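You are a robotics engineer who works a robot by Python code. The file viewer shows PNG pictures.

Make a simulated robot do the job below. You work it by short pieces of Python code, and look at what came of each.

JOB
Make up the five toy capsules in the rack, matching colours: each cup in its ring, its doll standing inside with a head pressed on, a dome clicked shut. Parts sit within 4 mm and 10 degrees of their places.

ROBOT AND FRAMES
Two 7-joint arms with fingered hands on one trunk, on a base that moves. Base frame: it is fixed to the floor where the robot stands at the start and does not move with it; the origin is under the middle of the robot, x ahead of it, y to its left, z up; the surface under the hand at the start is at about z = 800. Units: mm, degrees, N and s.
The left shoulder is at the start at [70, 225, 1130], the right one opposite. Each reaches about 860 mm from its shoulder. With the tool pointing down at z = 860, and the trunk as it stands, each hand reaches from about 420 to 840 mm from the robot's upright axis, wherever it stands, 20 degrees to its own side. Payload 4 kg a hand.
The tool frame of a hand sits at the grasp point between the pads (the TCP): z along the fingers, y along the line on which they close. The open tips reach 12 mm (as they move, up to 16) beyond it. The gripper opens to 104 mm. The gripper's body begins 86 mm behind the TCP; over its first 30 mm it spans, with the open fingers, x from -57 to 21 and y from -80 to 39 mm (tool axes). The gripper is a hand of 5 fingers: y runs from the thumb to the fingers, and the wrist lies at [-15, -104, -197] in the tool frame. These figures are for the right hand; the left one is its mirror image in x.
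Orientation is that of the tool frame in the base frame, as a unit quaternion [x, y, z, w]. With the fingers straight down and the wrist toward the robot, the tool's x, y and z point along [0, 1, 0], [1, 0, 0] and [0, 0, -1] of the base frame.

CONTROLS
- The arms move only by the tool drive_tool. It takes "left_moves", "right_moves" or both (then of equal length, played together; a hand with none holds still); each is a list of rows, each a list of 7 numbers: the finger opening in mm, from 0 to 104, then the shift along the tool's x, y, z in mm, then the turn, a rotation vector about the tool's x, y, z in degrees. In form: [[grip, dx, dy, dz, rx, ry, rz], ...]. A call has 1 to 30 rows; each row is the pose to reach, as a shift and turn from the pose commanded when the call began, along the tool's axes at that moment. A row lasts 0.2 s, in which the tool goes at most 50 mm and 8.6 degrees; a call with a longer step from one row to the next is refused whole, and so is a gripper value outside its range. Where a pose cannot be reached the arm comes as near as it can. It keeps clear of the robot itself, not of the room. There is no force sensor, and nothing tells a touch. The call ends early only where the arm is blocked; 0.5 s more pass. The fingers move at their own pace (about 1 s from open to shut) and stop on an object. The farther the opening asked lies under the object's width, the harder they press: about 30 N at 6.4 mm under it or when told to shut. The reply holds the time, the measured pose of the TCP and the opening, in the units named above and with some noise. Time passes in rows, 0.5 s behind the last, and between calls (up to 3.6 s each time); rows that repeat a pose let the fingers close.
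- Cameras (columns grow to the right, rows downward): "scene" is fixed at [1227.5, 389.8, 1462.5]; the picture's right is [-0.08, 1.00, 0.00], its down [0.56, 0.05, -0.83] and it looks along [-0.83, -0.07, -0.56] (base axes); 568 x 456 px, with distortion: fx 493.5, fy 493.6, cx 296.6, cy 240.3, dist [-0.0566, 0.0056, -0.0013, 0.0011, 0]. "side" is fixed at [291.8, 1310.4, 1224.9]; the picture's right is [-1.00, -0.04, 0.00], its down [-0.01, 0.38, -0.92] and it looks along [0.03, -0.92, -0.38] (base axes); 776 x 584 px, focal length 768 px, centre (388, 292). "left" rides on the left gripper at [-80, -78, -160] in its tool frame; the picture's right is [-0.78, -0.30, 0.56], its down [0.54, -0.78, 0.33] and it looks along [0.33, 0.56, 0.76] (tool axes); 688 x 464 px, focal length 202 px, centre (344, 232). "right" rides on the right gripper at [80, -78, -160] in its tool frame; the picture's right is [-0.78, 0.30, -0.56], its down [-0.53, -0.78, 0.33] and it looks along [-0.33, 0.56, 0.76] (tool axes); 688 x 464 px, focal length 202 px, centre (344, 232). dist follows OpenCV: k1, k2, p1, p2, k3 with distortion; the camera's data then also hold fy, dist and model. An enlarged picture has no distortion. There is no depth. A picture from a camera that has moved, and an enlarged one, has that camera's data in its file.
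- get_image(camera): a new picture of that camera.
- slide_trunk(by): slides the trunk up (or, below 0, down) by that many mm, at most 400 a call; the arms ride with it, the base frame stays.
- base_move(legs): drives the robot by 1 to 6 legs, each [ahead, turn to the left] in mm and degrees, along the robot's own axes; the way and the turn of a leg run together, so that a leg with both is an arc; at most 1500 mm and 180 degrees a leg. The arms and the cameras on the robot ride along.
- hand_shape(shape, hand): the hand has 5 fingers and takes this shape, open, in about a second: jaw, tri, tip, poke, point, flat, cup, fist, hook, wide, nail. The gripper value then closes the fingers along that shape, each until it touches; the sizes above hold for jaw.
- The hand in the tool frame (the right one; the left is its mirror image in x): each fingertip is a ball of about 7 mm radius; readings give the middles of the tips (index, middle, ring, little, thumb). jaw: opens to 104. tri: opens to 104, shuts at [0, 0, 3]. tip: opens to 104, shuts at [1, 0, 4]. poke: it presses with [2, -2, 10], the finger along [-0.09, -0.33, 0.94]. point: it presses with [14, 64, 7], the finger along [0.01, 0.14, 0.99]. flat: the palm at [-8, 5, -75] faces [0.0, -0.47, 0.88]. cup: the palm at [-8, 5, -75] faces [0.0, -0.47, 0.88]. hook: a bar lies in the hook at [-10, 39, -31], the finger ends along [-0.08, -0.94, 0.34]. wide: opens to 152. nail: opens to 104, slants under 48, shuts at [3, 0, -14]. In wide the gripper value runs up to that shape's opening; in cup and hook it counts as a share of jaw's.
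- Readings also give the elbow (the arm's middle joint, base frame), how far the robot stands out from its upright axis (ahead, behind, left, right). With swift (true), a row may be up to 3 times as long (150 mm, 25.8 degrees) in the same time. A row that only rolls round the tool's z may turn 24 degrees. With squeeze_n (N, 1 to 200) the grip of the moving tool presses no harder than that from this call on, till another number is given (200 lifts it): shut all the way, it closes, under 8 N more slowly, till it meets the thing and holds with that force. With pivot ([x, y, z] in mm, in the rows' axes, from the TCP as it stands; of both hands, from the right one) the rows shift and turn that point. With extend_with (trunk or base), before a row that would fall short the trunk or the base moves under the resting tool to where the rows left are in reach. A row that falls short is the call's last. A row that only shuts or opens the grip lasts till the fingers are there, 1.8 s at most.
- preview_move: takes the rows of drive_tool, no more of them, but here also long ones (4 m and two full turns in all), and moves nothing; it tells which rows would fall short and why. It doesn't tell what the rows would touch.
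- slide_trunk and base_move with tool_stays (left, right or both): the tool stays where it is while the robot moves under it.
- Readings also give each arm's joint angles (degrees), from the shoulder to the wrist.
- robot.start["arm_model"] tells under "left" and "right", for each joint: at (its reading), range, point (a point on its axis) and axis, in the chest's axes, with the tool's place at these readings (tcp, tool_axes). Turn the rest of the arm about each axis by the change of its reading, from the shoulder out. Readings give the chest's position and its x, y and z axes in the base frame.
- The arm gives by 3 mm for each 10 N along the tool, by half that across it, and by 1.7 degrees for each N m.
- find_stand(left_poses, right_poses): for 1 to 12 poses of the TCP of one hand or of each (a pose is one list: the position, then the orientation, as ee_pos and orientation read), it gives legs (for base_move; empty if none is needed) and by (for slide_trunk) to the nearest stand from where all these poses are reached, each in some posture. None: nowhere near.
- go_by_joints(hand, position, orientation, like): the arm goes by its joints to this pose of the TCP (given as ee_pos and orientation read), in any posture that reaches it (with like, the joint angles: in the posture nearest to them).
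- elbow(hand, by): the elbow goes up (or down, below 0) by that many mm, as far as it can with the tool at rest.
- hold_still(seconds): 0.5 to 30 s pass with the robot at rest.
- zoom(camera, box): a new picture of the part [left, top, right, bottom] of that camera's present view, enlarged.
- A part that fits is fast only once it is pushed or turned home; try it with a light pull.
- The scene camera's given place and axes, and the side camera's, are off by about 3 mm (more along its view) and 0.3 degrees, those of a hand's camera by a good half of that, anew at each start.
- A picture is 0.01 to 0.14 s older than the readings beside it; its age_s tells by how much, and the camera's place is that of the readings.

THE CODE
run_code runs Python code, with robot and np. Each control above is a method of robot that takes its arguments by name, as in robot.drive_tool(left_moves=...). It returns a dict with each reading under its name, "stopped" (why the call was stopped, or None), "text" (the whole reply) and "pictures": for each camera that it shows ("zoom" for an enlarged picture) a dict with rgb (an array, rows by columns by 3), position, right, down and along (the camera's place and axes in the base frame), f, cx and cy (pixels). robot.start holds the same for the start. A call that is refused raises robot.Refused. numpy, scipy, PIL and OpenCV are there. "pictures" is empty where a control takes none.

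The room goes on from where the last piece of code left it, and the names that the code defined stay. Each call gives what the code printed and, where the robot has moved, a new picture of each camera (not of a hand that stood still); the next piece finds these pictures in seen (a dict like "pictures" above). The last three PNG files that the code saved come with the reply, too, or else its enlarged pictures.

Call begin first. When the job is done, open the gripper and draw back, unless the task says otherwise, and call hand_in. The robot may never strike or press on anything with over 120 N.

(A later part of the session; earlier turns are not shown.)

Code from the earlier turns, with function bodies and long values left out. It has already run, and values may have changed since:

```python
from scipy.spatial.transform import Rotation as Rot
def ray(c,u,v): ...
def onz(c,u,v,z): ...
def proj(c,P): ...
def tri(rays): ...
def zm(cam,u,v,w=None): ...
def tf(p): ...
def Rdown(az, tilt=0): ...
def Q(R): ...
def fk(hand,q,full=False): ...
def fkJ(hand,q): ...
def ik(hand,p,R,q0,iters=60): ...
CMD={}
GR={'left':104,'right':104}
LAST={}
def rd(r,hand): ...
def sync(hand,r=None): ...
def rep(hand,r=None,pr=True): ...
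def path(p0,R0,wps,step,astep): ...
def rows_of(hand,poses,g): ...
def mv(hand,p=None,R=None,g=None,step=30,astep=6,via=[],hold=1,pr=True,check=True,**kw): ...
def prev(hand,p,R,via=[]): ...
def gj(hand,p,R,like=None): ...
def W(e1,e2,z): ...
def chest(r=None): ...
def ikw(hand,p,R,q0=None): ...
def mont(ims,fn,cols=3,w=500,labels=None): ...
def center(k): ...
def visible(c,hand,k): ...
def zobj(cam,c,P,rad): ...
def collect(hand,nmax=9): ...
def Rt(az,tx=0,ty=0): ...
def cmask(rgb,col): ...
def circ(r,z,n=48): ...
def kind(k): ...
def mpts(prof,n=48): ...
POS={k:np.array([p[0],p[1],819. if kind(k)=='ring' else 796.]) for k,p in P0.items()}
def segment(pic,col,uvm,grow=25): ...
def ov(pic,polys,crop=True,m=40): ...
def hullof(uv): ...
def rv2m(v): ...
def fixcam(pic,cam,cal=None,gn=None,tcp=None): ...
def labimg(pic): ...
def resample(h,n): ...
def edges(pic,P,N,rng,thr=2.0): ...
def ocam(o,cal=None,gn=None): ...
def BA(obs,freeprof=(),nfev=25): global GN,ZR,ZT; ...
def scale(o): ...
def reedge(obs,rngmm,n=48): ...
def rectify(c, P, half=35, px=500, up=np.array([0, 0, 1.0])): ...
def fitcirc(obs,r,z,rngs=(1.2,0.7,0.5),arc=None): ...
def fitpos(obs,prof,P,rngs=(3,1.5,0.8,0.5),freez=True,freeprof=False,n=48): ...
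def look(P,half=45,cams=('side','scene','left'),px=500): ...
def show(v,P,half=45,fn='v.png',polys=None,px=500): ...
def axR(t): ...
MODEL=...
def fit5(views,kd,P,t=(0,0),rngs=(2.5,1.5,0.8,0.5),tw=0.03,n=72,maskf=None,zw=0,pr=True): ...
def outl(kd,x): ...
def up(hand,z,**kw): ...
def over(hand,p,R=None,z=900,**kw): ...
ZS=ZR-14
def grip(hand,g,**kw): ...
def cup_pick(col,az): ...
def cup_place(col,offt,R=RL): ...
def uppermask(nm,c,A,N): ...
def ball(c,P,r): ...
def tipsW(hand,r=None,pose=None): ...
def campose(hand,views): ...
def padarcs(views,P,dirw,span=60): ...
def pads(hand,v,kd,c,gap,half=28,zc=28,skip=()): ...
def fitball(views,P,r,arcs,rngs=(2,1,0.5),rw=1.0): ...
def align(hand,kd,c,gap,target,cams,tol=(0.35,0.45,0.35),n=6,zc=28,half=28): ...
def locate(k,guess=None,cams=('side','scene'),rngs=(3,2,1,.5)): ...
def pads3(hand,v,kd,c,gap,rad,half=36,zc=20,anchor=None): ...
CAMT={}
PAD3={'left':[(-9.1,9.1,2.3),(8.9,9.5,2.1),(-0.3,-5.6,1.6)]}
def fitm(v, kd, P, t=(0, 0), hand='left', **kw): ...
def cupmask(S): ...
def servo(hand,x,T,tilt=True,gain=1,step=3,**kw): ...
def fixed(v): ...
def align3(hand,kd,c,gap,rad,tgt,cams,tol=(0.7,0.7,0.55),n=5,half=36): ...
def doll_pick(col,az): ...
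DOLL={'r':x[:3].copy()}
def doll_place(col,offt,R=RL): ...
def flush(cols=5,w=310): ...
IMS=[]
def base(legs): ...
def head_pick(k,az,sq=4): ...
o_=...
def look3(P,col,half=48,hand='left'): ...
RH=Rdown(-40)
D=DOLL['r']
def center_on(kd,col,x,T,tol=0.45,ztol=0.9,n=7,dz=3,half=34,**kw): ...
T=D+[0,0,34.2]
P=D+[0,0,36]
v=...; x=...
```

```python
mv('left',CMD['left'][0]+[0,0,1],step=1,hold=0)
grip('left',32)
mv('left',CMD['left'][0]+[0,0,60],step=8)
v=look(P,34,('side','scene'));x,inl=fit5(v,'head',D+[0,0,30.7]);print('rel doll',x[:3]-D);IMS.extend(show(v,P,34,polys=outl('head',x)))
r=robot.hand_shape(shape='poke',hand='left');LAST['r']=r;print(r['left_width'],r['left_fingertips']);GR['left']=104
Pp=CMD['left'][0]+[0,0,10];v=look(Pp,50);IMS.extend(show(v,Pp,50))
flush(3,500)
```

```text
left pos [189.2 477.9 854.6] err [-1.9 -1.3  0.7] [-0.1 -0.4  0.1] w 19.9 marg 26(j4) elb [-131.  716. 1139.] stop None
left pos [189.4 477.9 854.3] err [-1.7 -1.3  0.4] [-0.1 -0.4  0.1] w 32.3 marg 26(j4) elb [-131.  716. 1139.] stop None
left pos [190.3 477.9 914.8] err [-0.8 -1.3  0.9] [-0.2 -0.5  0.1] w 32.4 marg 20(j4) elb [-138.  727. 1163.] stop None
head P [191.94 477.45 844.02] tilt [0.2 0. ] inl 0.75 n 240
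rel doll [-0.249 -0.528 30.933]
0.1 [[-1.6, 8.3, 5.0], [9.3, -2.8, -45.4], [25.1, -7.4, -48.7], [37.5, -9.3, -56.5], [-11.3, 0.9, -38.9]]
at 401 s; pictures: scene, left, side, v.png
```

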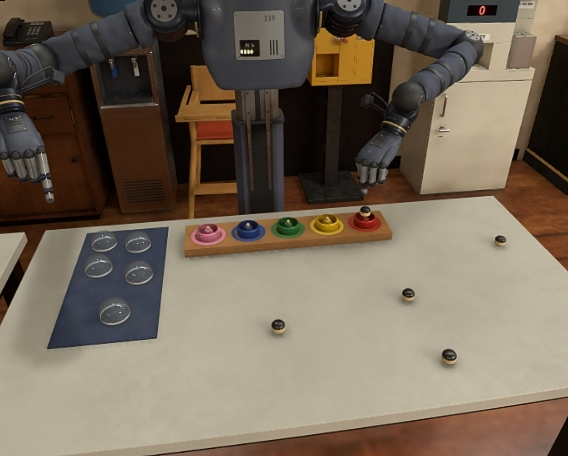

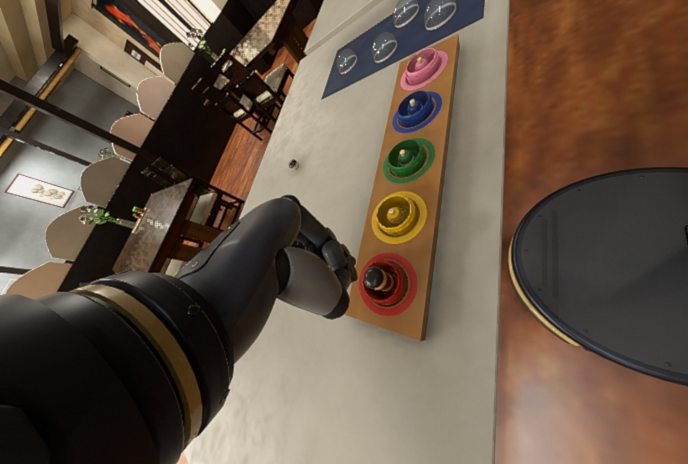

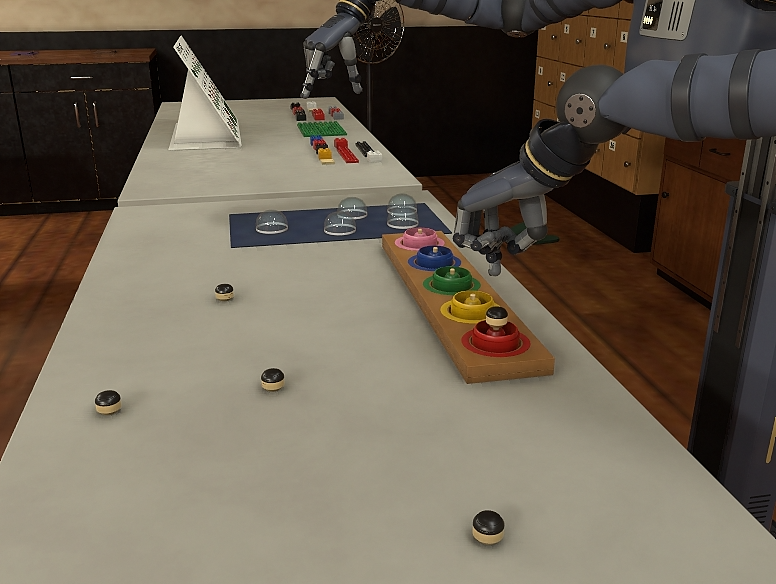

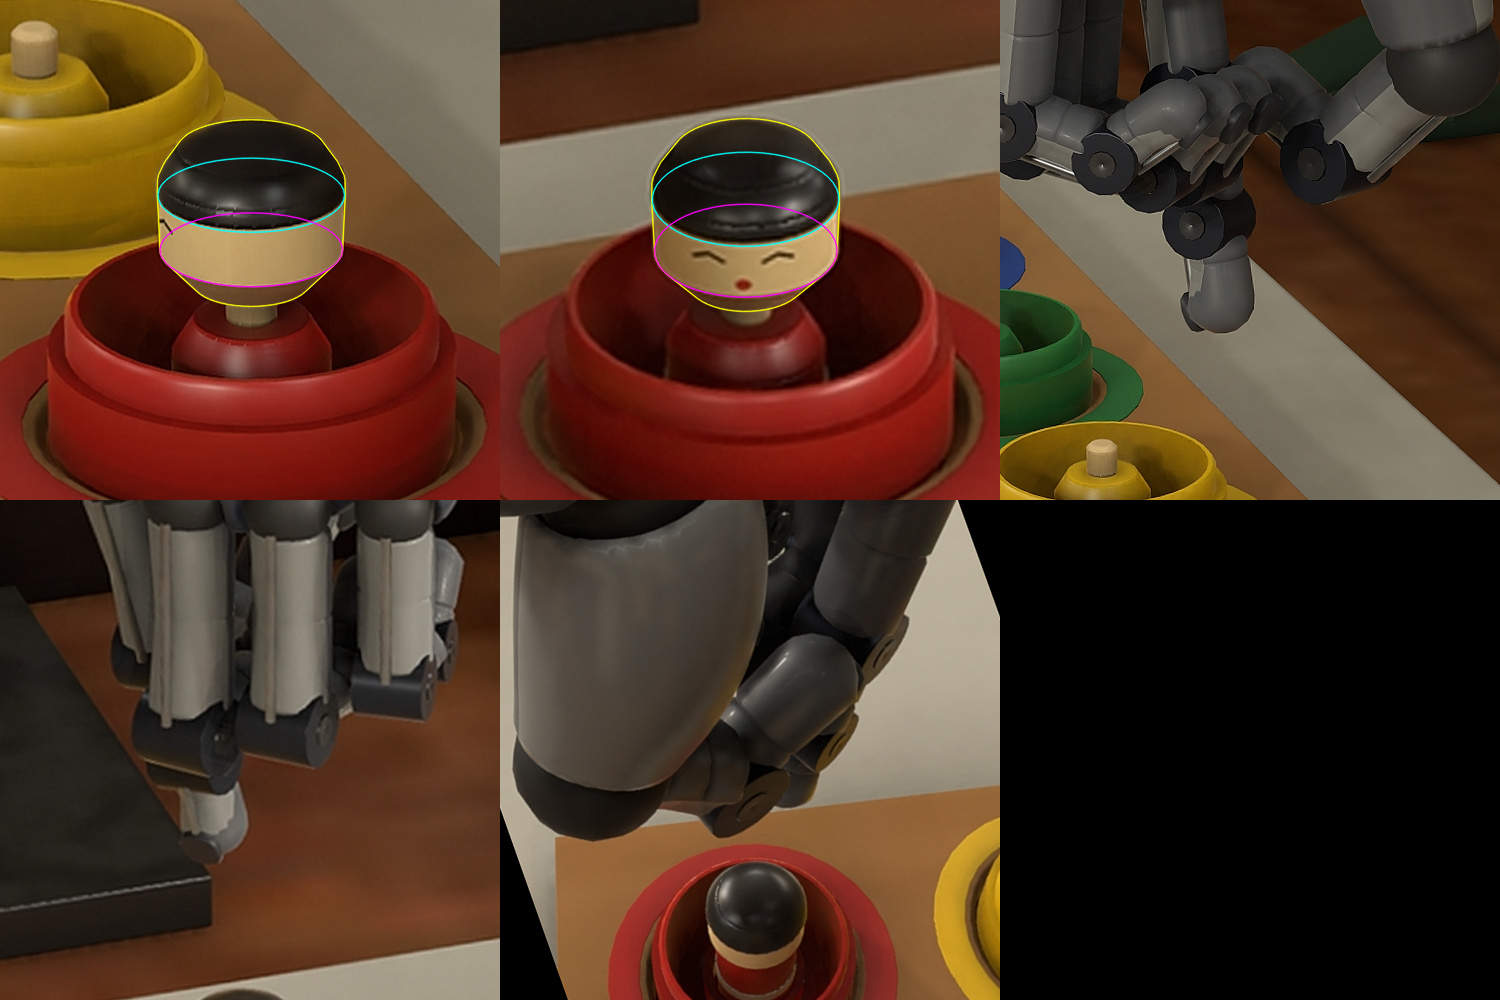

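```python
for g,sq in [(104,200),(0,200)]:
    r=grip('left',g,squeeze_n=sq);r=robot.hold_still(seconds=1);LAST['r']=r;print(r['left_width'],r['left_fingertips'])
    v=look(Pp,40,('side','scene'));T_=tipsW('left');IMS.extend(show(v,Pp,40,polys=lambda cc:[ball(cc,T_[0],6.6)]))
flush(4,390)
```

```text
left pos [190.4 478.  914.7] err [-0.7 -1.2  0.8] [-0.1 -0.4  0.1] w 0.1 marg 20(j4) elb [-138.  727. 1163.] stop None
0.1 [[-1.8, 1.1, 2.8], [9.1, -4.4, -46.7], [25.2, -7.1, -54.5], [36.6, -8.5, -60.9], [-5.4, -2.7, -40.8]]
left pos [190.4 477.9 914.7] err [-0.7 -1.3  0.8] [-0.2 -0.5  0.1] w 0.1 marg 20(j4) elb [-138.  727. 1163.] stop None
0.1 [[-1.8, 1.1, 2.8], [9.1, -4.4, -46.7], [25.2, -7.1, -54.5], [36.6, -8.5, -60.9], [-5.4, -2.7, -40.8]]
at 404 s; pictures: scene, side, v.png
```

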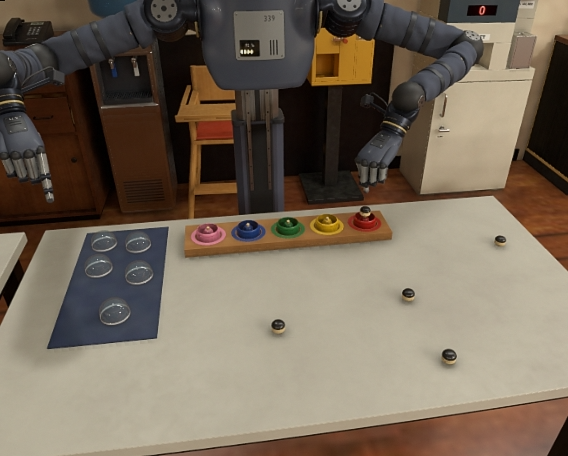

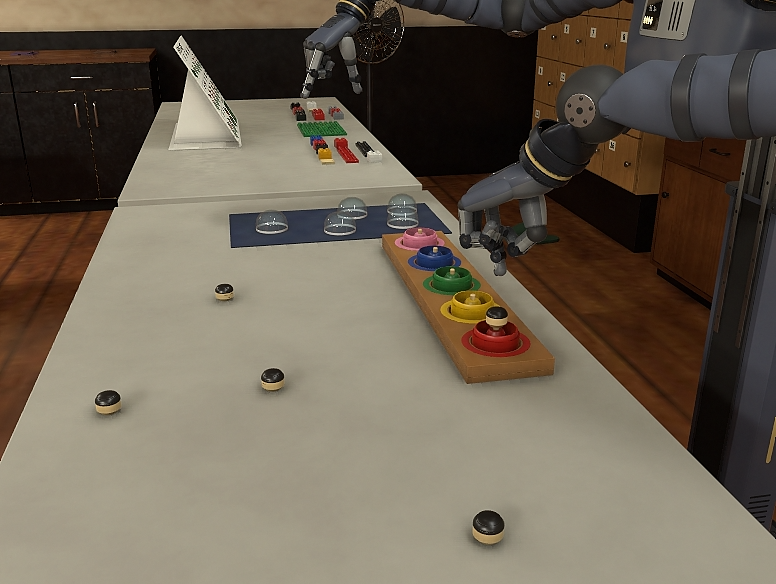

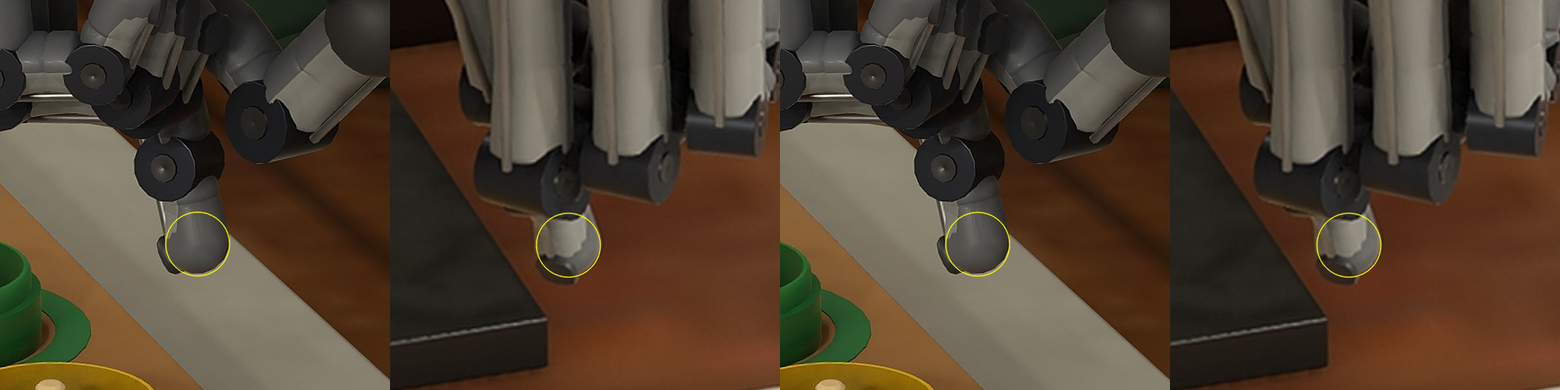

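```python
def pokeball(B,half=30):
    v=look(B-[0,0,8],half+6,('side','scene'));vr={k:rectify(v[k],B-[0,0,8],half,500) for k in v}
    b,e=fitball(vr,B,6.6,{'side':(-20,100),'scene':(-35,55)},rngs=(2.5,1.2,0.6))
    return b[:3],v
def poke_align(top,gap=4,R=RH,tol=0.9):
    B=top+[0,0,6.6+gap]
    over('left',B-R@POKE,R,z=top[2]+40,step=20,hold=2,g=0)
    for i in range(5):
        b,v=pokeball(B);e=b-B;print('ball err',e);assert np.abs(e).max()<4
        if np.hypot(*e[:2])<tol or i==4: break
        mv('left',CMD['left'][0]-e*[.9,.9,.5],step=2,pr=False)
    IMS.extend(show(v,B-[0,0,8],34,polys=lambda cc:[ball(cc,b,6.6)]))
    return b
POKE=np.array([-1.8,1.1,2.8])
top=x[:3]+[0,0,21.7]
b=poke_align(top)
z0=CMD['left'][0][2]-(b[2]-6.6-top[2]);print('contact at cmd z',z0)
for d in [2,5]:
    r=up('left',z0-d,step=1,hold=1);print(r['left_fingertips'][0])
    v=look(P,34,('side','scene'));x,inl=fit5(v,'head',x[:3],x[3:],rngs=(4,2.5,1.5,.8,.5),tw=0.1);print(d,'rel doll',x[:3]-D);IMS.extend(show(v,P+[0,0,6],34,polys=outl('head',x)))
flush(4,390)
```

```text
left pos [192.3 479.2 879.3] err [ 0.1 -0.3  0.2] [-0.2 -0.5  0.1] w 0.1 marg 24(j4) elb [-134.  724. 1150.] stop None
ball err [ 0.032 -0.642  1.052]
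contact at cmd z 874.0671942802222
left pos [192.1 478.  873.6] err [-0.1 -1.5  1.5] [-0.1 -0.6  0.1] w 0.1 marg 24(j4) elb [-131.  722. 1147.] stop None
[-1.8, 1.1, 2.8]
head P [190.38 480.2  843.16] tilt [9.6 3.3] inl 0.66 n 236
2 rel doll [-1.801  2.223 30.071]
left pos [192.6 477.  871.9] err [ 0.4 -2.5  2.8] [-0.2 -0.6 -0. ] w 0.1 marg 25(j4) elb [-136.  718. 1148.] stop None
[-1.8, 1.1, 2.8]
head P [190.06 480.92 842.73] tilt [14.2  7.4] inl 0.68 n 235
5 rel doll [-2.121  2.941 29.649]
at 409 s; pictures: scene, left, side, v.png
```

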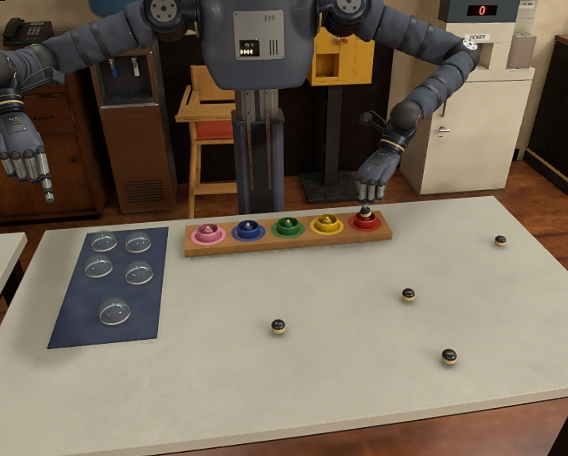

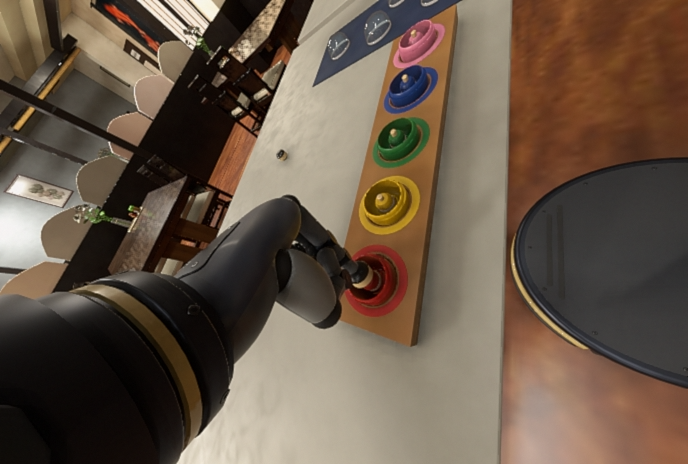

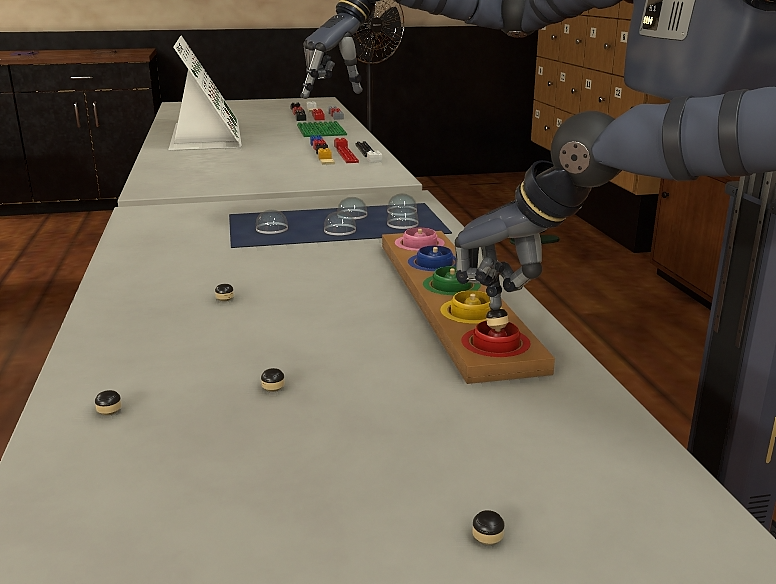

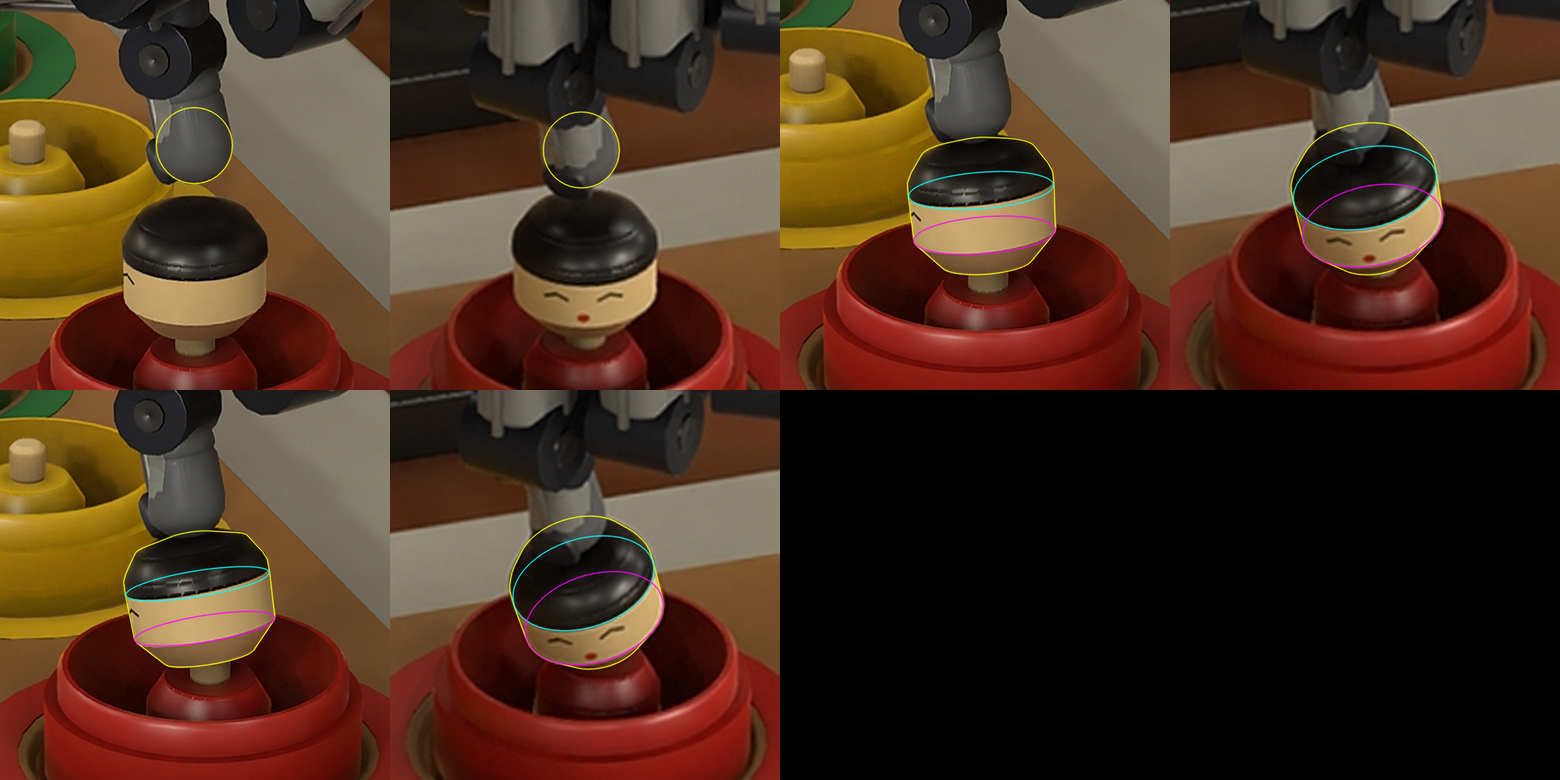

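```python
mv('left',CMD['left'][0]+RH@[0,-1,0]+[0,0,3],step=0.7,hold=1)
v=look(P,34,('side','scene'));x,inl=fit5(v,'head',x[:3],x[3:],rngs=(4,2.5,1.5,.8,.5),tw=0.03);print('rel doll',x[:3]-D);IMS.extend(show(v,P+[0,0,6],34,polys=outl('head',x)))
mv('left',CMD['left'][0]+RH@[0,-1.5,0]+[0,0,2],step=0.7,hold=1)
v=look(P,34,('side','scene'));x,inl=fit5(v,'head',x[:3],x[3:],rngs=(4,2.5,1.5,.8,.5),tw=0.03);print('rel doll',x[:3]-D);IMS.extend(show(v,P+[0,0,6],34,polys=outl('head',x)))
mv('left',CMD['left'][0]+[0,0,5],step=1,hold=1)
v=look(P,34,('side','scene'));x,inl=fit5(v,'head',x[:3],x[3:],rngs=(4,2.5,1.5,.8,.5),tw=0.03);print('rel doll',x[:3]-D);IMS.extend(show(v,P+[0,0,6],34,polys=outl('head',x)))
flush(4,390)
```

```text
left pos [190.5 477.8 874.3] err [-1.  -2.4  2.2] [-0.3 -0.5 -0. ] w 0.1 marg 24(j4) elb [-137.  720. 1149.] stop None
head P [188.83 481.65 843.68] tilt [13.2  4.2] inl 0.69 n 237
rel doll [-3.352  3.678 30.595]
left pos [188.7 480.2 875.4] err [-1.6 -0.9  1.3] [-0.1 -0.4  0.1] w 0.1 marg 24(j4) elb [-137.  721. 1149.] stop None
head P [186.86 483.17 844.24] tilt [ 8.5 -0.3] inl 0.68 n 237
rel doll [-5.325  5.19  31.157]
left pos [190.2 479.9 878.6] err [-0.1 -1.2 -0.5] [-0.2 -0.5  0.1] w 0.1 marg 24(j4) elb [-140.  721. 1150.] stop None
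head P [191.51 487.51 846.41] tilt [16.6  9.6] inl 0.43 n 184
rel doll [-0.672  9.532 33.328]
at 412 s; pictures: scene, left, side, v.png
```

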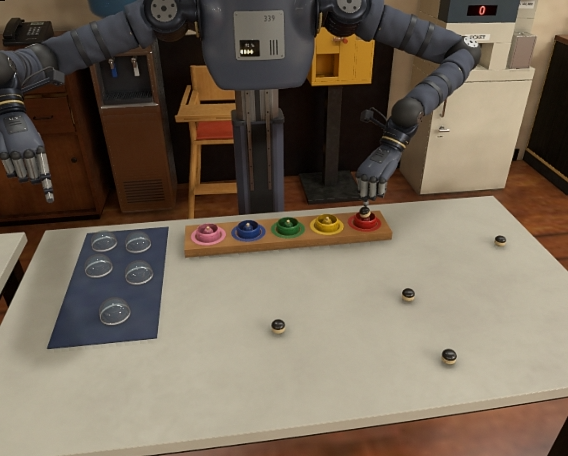

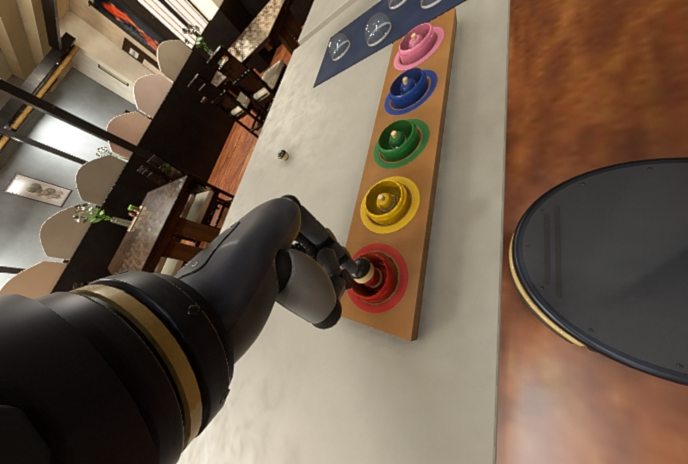

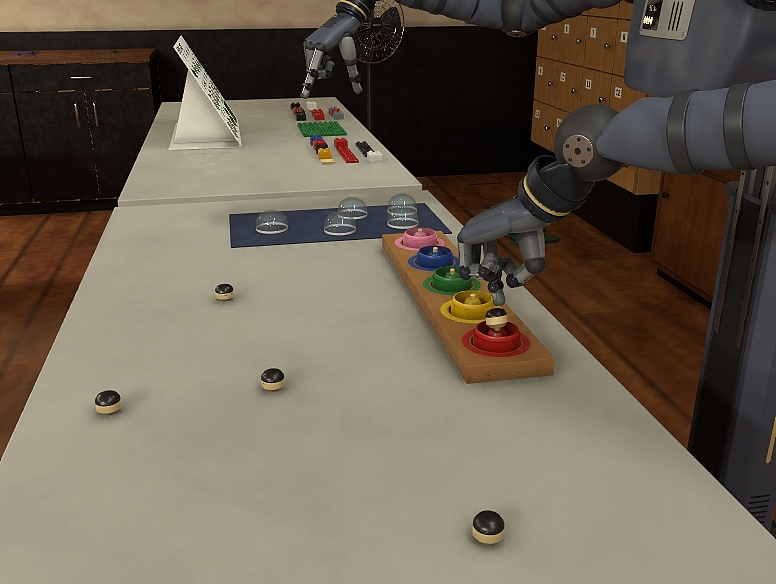

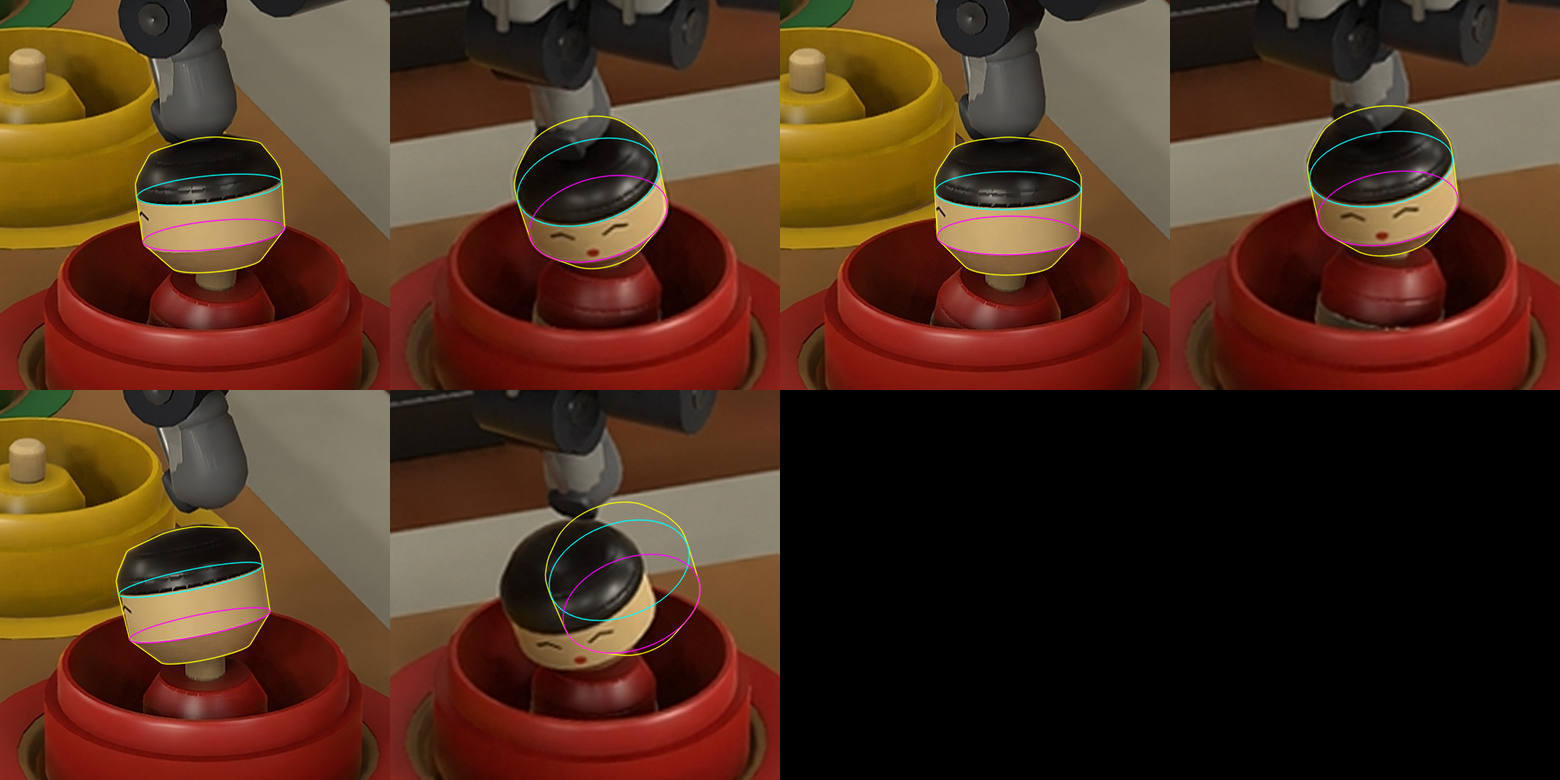

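```python
up('left',925,step=8)
r=robot.hand_shape(shape='tri',hand='left');LAST['r']=r
grip('left',36,squeeze_n=3)
v=look3(P,'r');x,inl=fit5(v,'head',D+[0.5,-0.5,31],(16,10),rngs=(3,2.5,1.5,.8,.5));print('rel doll',x[:3]-D);IMS.extend(show(v,P+[0,0,3],34,polys=outl('head',x)))
flush(3,500)
```

```text
left pos [187.8 480.  925.7] err [-2.5 -1.1  0.7] [-0.1 -0.4  0.1] w 0.1 marg 19(j4) elb [-140.  727. 1169.] stop None
left pos [188.1 480.2 925.6] err [-2.2 -0.9  0.6] [-0.1 -0.4  0.1] w 34.3 marg 19(j4) elb [-140.  727. 1169.] stop None
  anchor [-0.2  0.1  0.2] inl 0.89
head P [190.81 479.89 842.89] tilt [17.6  8. ] inl 0.64 n 360
rel doll [-1.378  1.915 29.805]
at 417 s; pictures: scene, left, side, v.png
```

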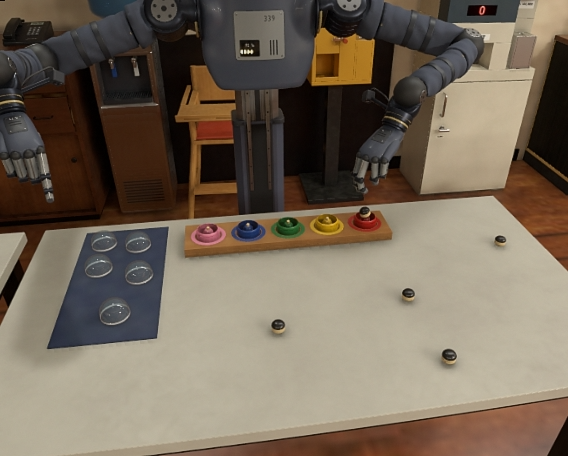

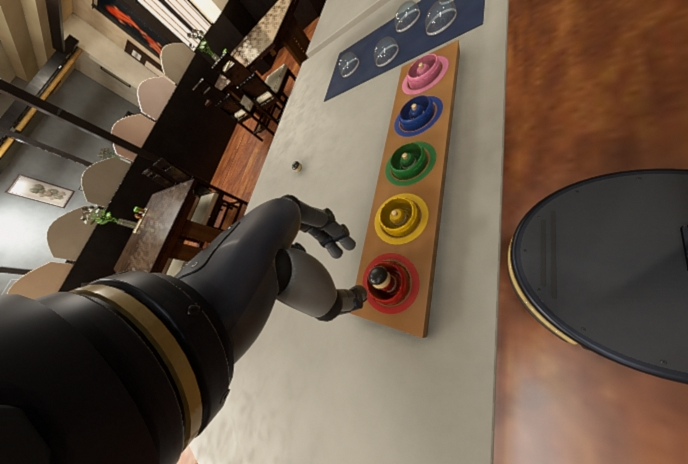

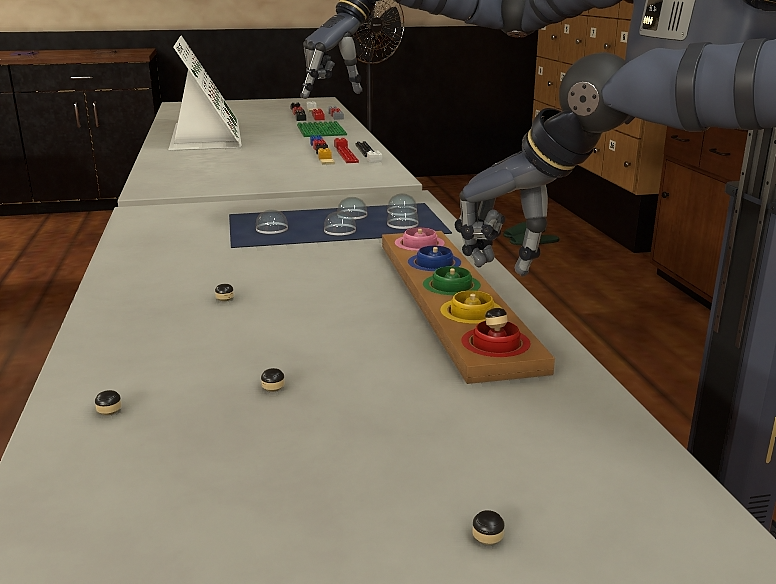

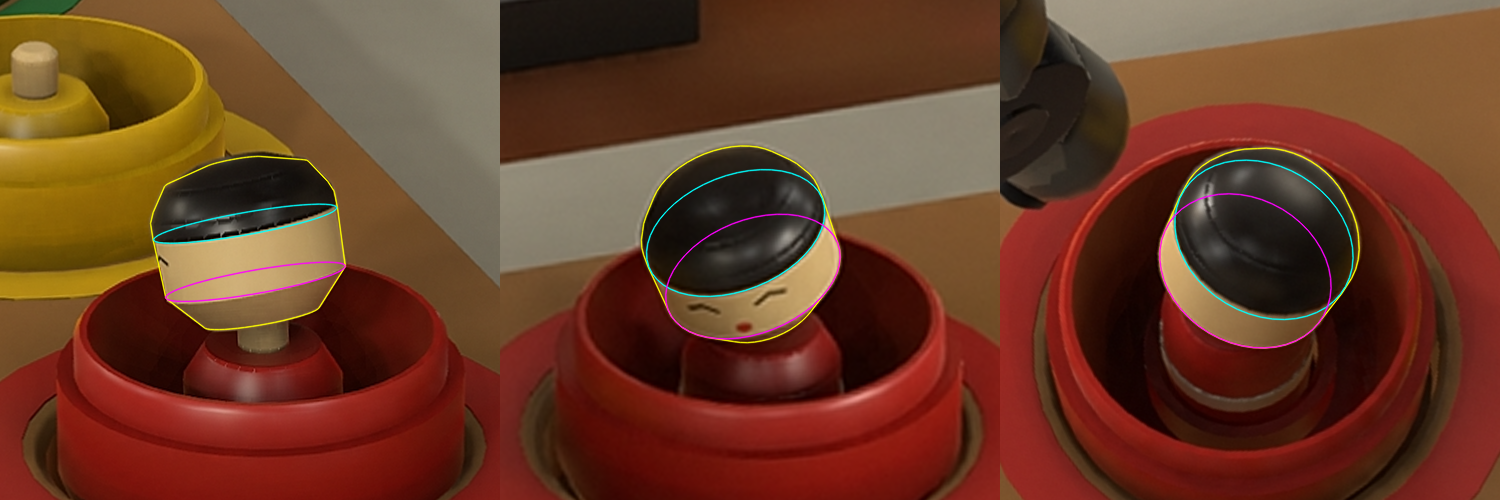

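```python
def pads3b(hand,v,G,gap,rad,half=38):
    vr={k:rectify(v[k],G,half,600) for k in v};Rr=CMD[hand][1];p=vr[hand]['position']-Rr@CAMT[hand];out=[]
    for s,r0,b in [(1,6.6,PAD3[hand][0]),(1,6.6,PAD3[hand][1]),(-1,7.5,PAD3[hand][2])]:
        P0_=p+Rr@(np.array(b)+[0,s*gap/2,0]);arcs=padarcs(vr,P0_,Rr@[0,-s*0.7,0.7],55)
        for k in list(arcs):
            vd=(vr[k]['position']-P0_);vd/=np.linalg.norm(vd)
            if k=='scene': arcs.pop(k)
        x,e=fitball(vr,P0_,r0,arcs,rngs=(1.8,1,0.5));out.append(x)
    a,m,b=[Rr.T@(o[:3]-G) for o in out]
    dy=np.sqrt((rad+6.6)**2-((a[0]-m[0])/2)**2)
    mid=np.array([(a[0]+m[0])/4+b[0]/2,((a[1]+m[1])/2-dy+b[1]+rad+7.5)/2,(a[2]+m[2])/4+b[2]/2])
    print('idx',a.round(1),'mid',m.round(1),'thb',b.round(1),'tool',*[(Rr.T@(o[:3]-p)).round(1) for o in out],'=>',mid.round(2),'z over cup',[round(o[2]-ZS,1) for o in out])
    return mid,[ov(cc,[ball(cc,o[:3],o[3]) for o in out],crop=False) for cc in vr.values()]
xh=x.copy();ax=axR(xh[3:])[:,2];G=xh[:3]+ax*12.5
Rg=axR(xh[3:]*0.7)@Rdown(-15);pg=G-Rg@[0.7,3.0,1.5]+[1.2,1.0,-0.5]
print(prev('left',pg,Rg,via=[(pg-Rg[:,2]*40,Rg)]))
mv('left',pg-Rg[:,2]*40,Rg,g=35,step=15,astep=4)
mv('left',pg-Rg[:,2]*4,Rg,step=4,hold=2)
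v=look3(G,'r');mid,ims=pads3b('left',v,G,35,12.6);mont(ims,'v.png',3,520)
```

```text
every row is in reach
left fingertips at the last pose, as now bent (base frame): [[211.0, 462.0, 848.0], [216.0, 479.0, 851.0], [195.0, 490.0, 916.0], [197.0, 499.0, 925.0], [165.0, 483.0, 857.0]]
left pos [192.6 467.  896.1] err [-2.1 -1.3  1.2] [-0.4 -0.4  0.1] w 34.4 marg 14(j4) elb [ -90.  702. 1108.] stop None
left pos [190.1 475.7 860.3] err [-1.1 -0.3  0.4] [-0.4 -0.4  0.1] w 34.4 marg 17(j4) elb [-100.  698. 1101.] stop None
  anchor [ 0.1  0.4 -0.1] inl 0.83
idx [-8.7 22.8 -2.6] mid [ 8.4 23.4 -2.3] thb [ -0.9 -26.8  -2.7] tool [-9.1 26.9  2.1] [ 8.  27.6  2.4] [ -1.3 -22.6   2. ] => [-0.5 -0.4 -2.6] z over cup [np.float64(43.0), np.float64(45.8), np.float64(52.0)]
at 421 s; pictures: scene, left, side, v.png
```

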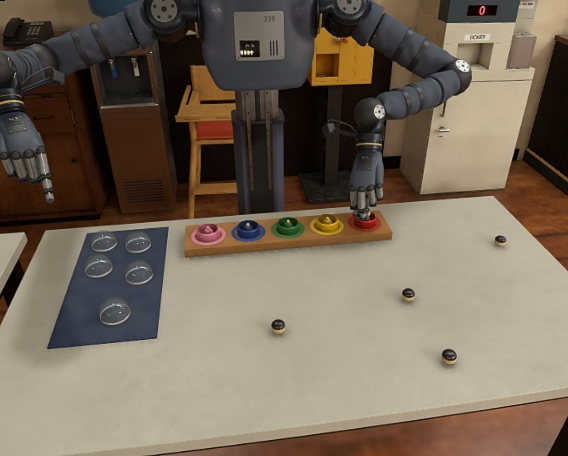

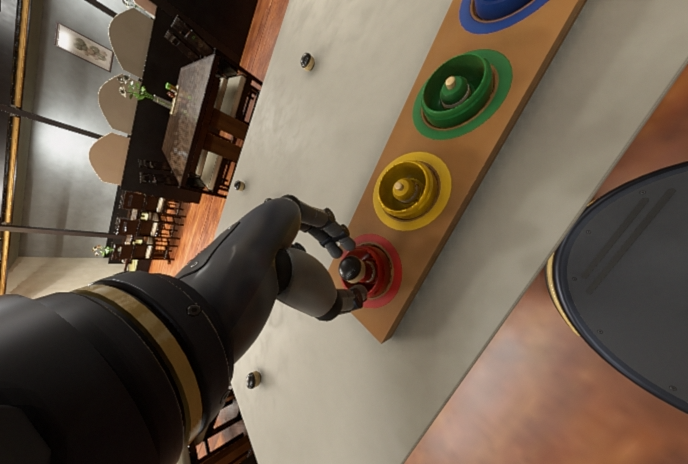

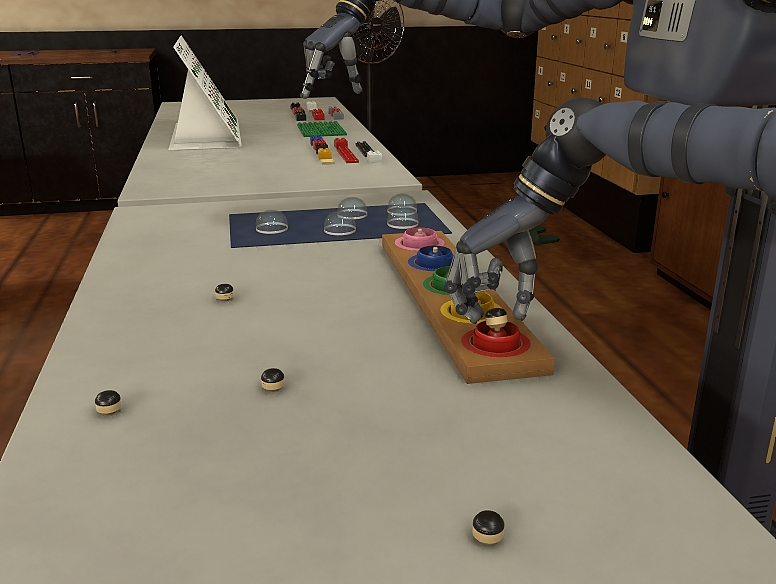

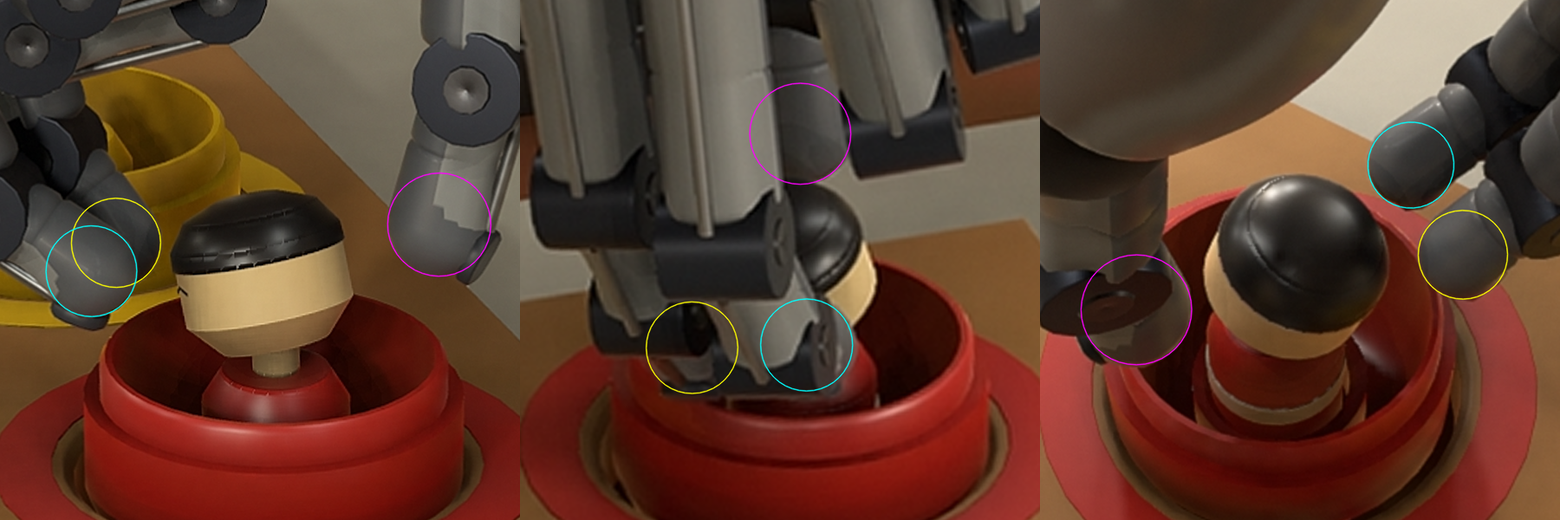

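```python
mv('left',CMD['left'][0]+Rg@[-0.2,0.9,2.3],step=1,hold=1)
v=look3(G,'r');mid,ims=pads3b('left',v,G,35,12.6)
r=grip('left',0,squeeze_n=4);robot.hold_still(seconds=1)
v=look3(G,'r');x,inl=fit5(v,'head',xh[:3],xh[3:],rngs=(3,2.5,1.5,.8,.5));print('rel doll',x[:3]-D);IMS.extend(show(v,G,34,polys=outl('head',x)));flush(3,500)
```

```text
left pos [190.9 475.  857.7] err [-0.9 -1.1  0.3] [-0.4 -0.4  0. ] w 34.4 marg 18(j4) elb [-100.  698. 1101.] stop None
  anchor [ 0.3 -0.3  0.6] inl 0.79
idx [-8.9 23.4 -0.4] mid [ 8.1 23.9 -0.2] thb [ -1.2 -26.2  -0.6] tool [-9.  27.   2.2] [ 8.  27.6  2.4] [ -1.3 -22.6   2. ] => [-0.8   0.18 -0.44] z over cup [np.float64(40.7), np.float64(43.6), np.float64(49.7)]
left pos [190.9 475.  857.8] err [-0.9 -1.1  0.4] [-0.4 -0.4  0. ] w 17.5 marg 18(j4) elb [-100.  698. 1101.] stop None
  anchor [ 0.4 -0.3  0.6] inl 0.82
head P [189.82 479.75 843.13] tilt [16.2  8.8] inl 0.54 n 309
rel doll [-2.369  1.771 30.048]
at 424 s; pictures: scene, left, side, v.png
```

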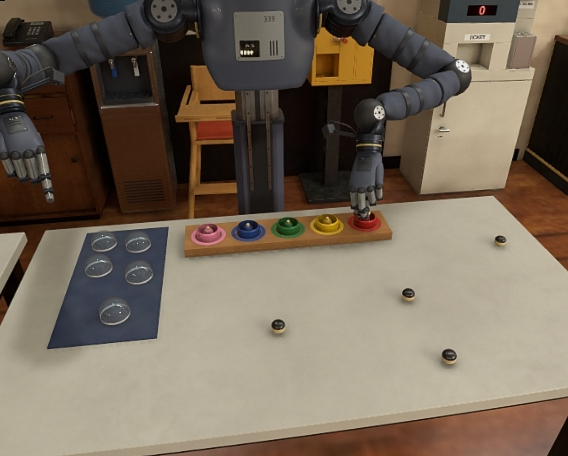

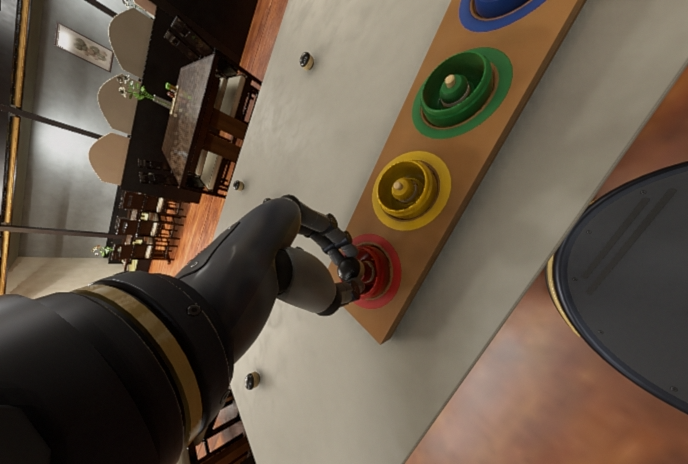

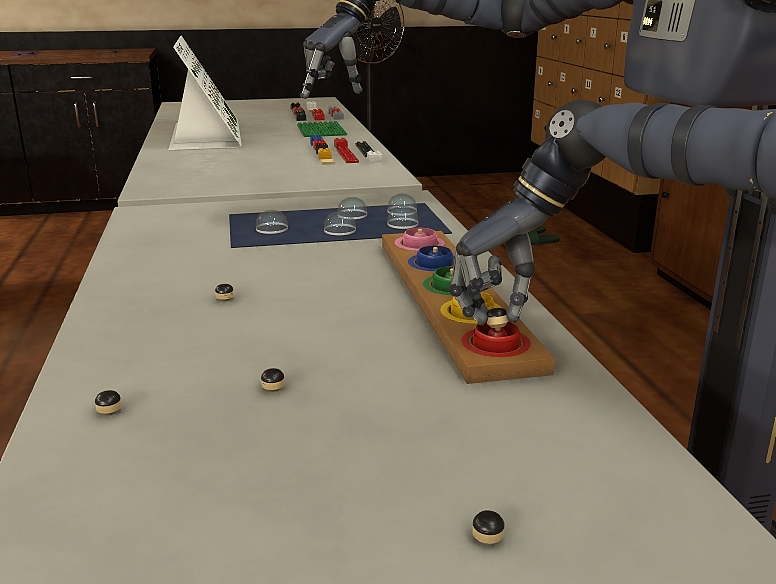

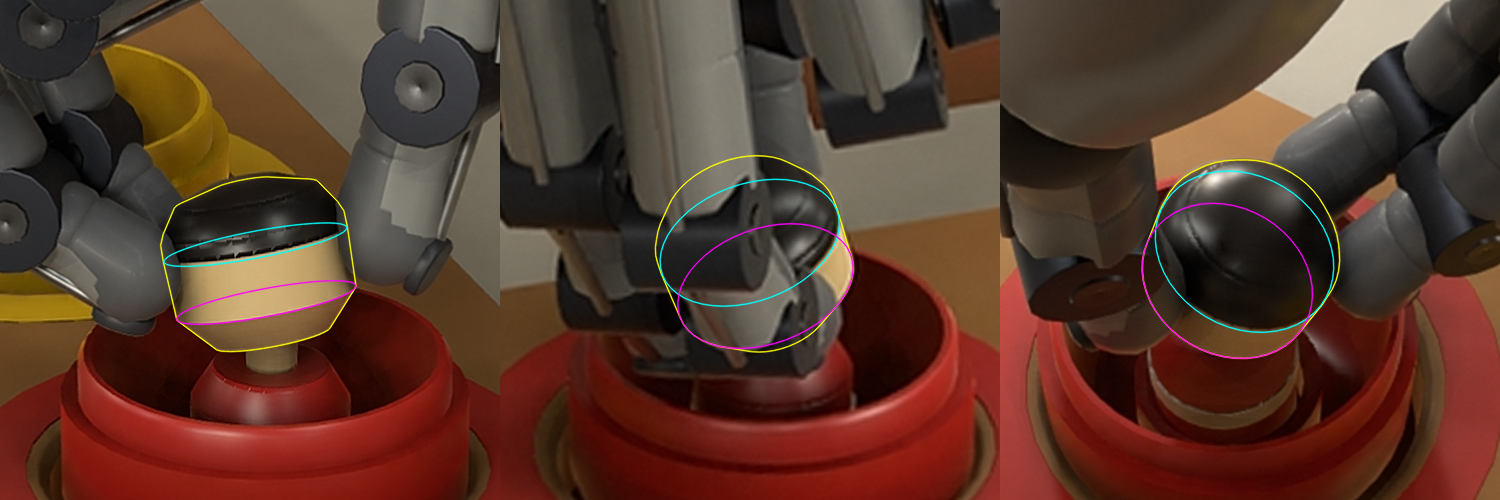

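```python
T=D+[0,0,32]
servo('left',x,T)
p,Rr=CMD['left'];Rz=Rot.from_euler('z',-20,degrees=True).as_matrix()
v=look3(P,'r');x,inl=fit5(v,'head',T,rngs=(3,2.5,1.5,.8,.5));print('rel doll',x[:3]-D);IMS.extend(show(v,P,34,polys=outl('head',x)));flush(3,500)
```

```text
left pos [192.4 477.7 860. ] err [ 0.5 -0.8  0. ] [-0.1 -0.3  0.2] w 15.8 marg 19(j4) elb [-150.  718. 1136.] stop None
  anchor [-0.1 -0.6 -0.4] inl 0.84
head P [193.13 478.35 844.04] tilt [-0.   0.2] inl 0.52 n 315
rel doll [ 0.948  0.375 30.958]
at 428 s; pictures: scene, left, side, v.png
```

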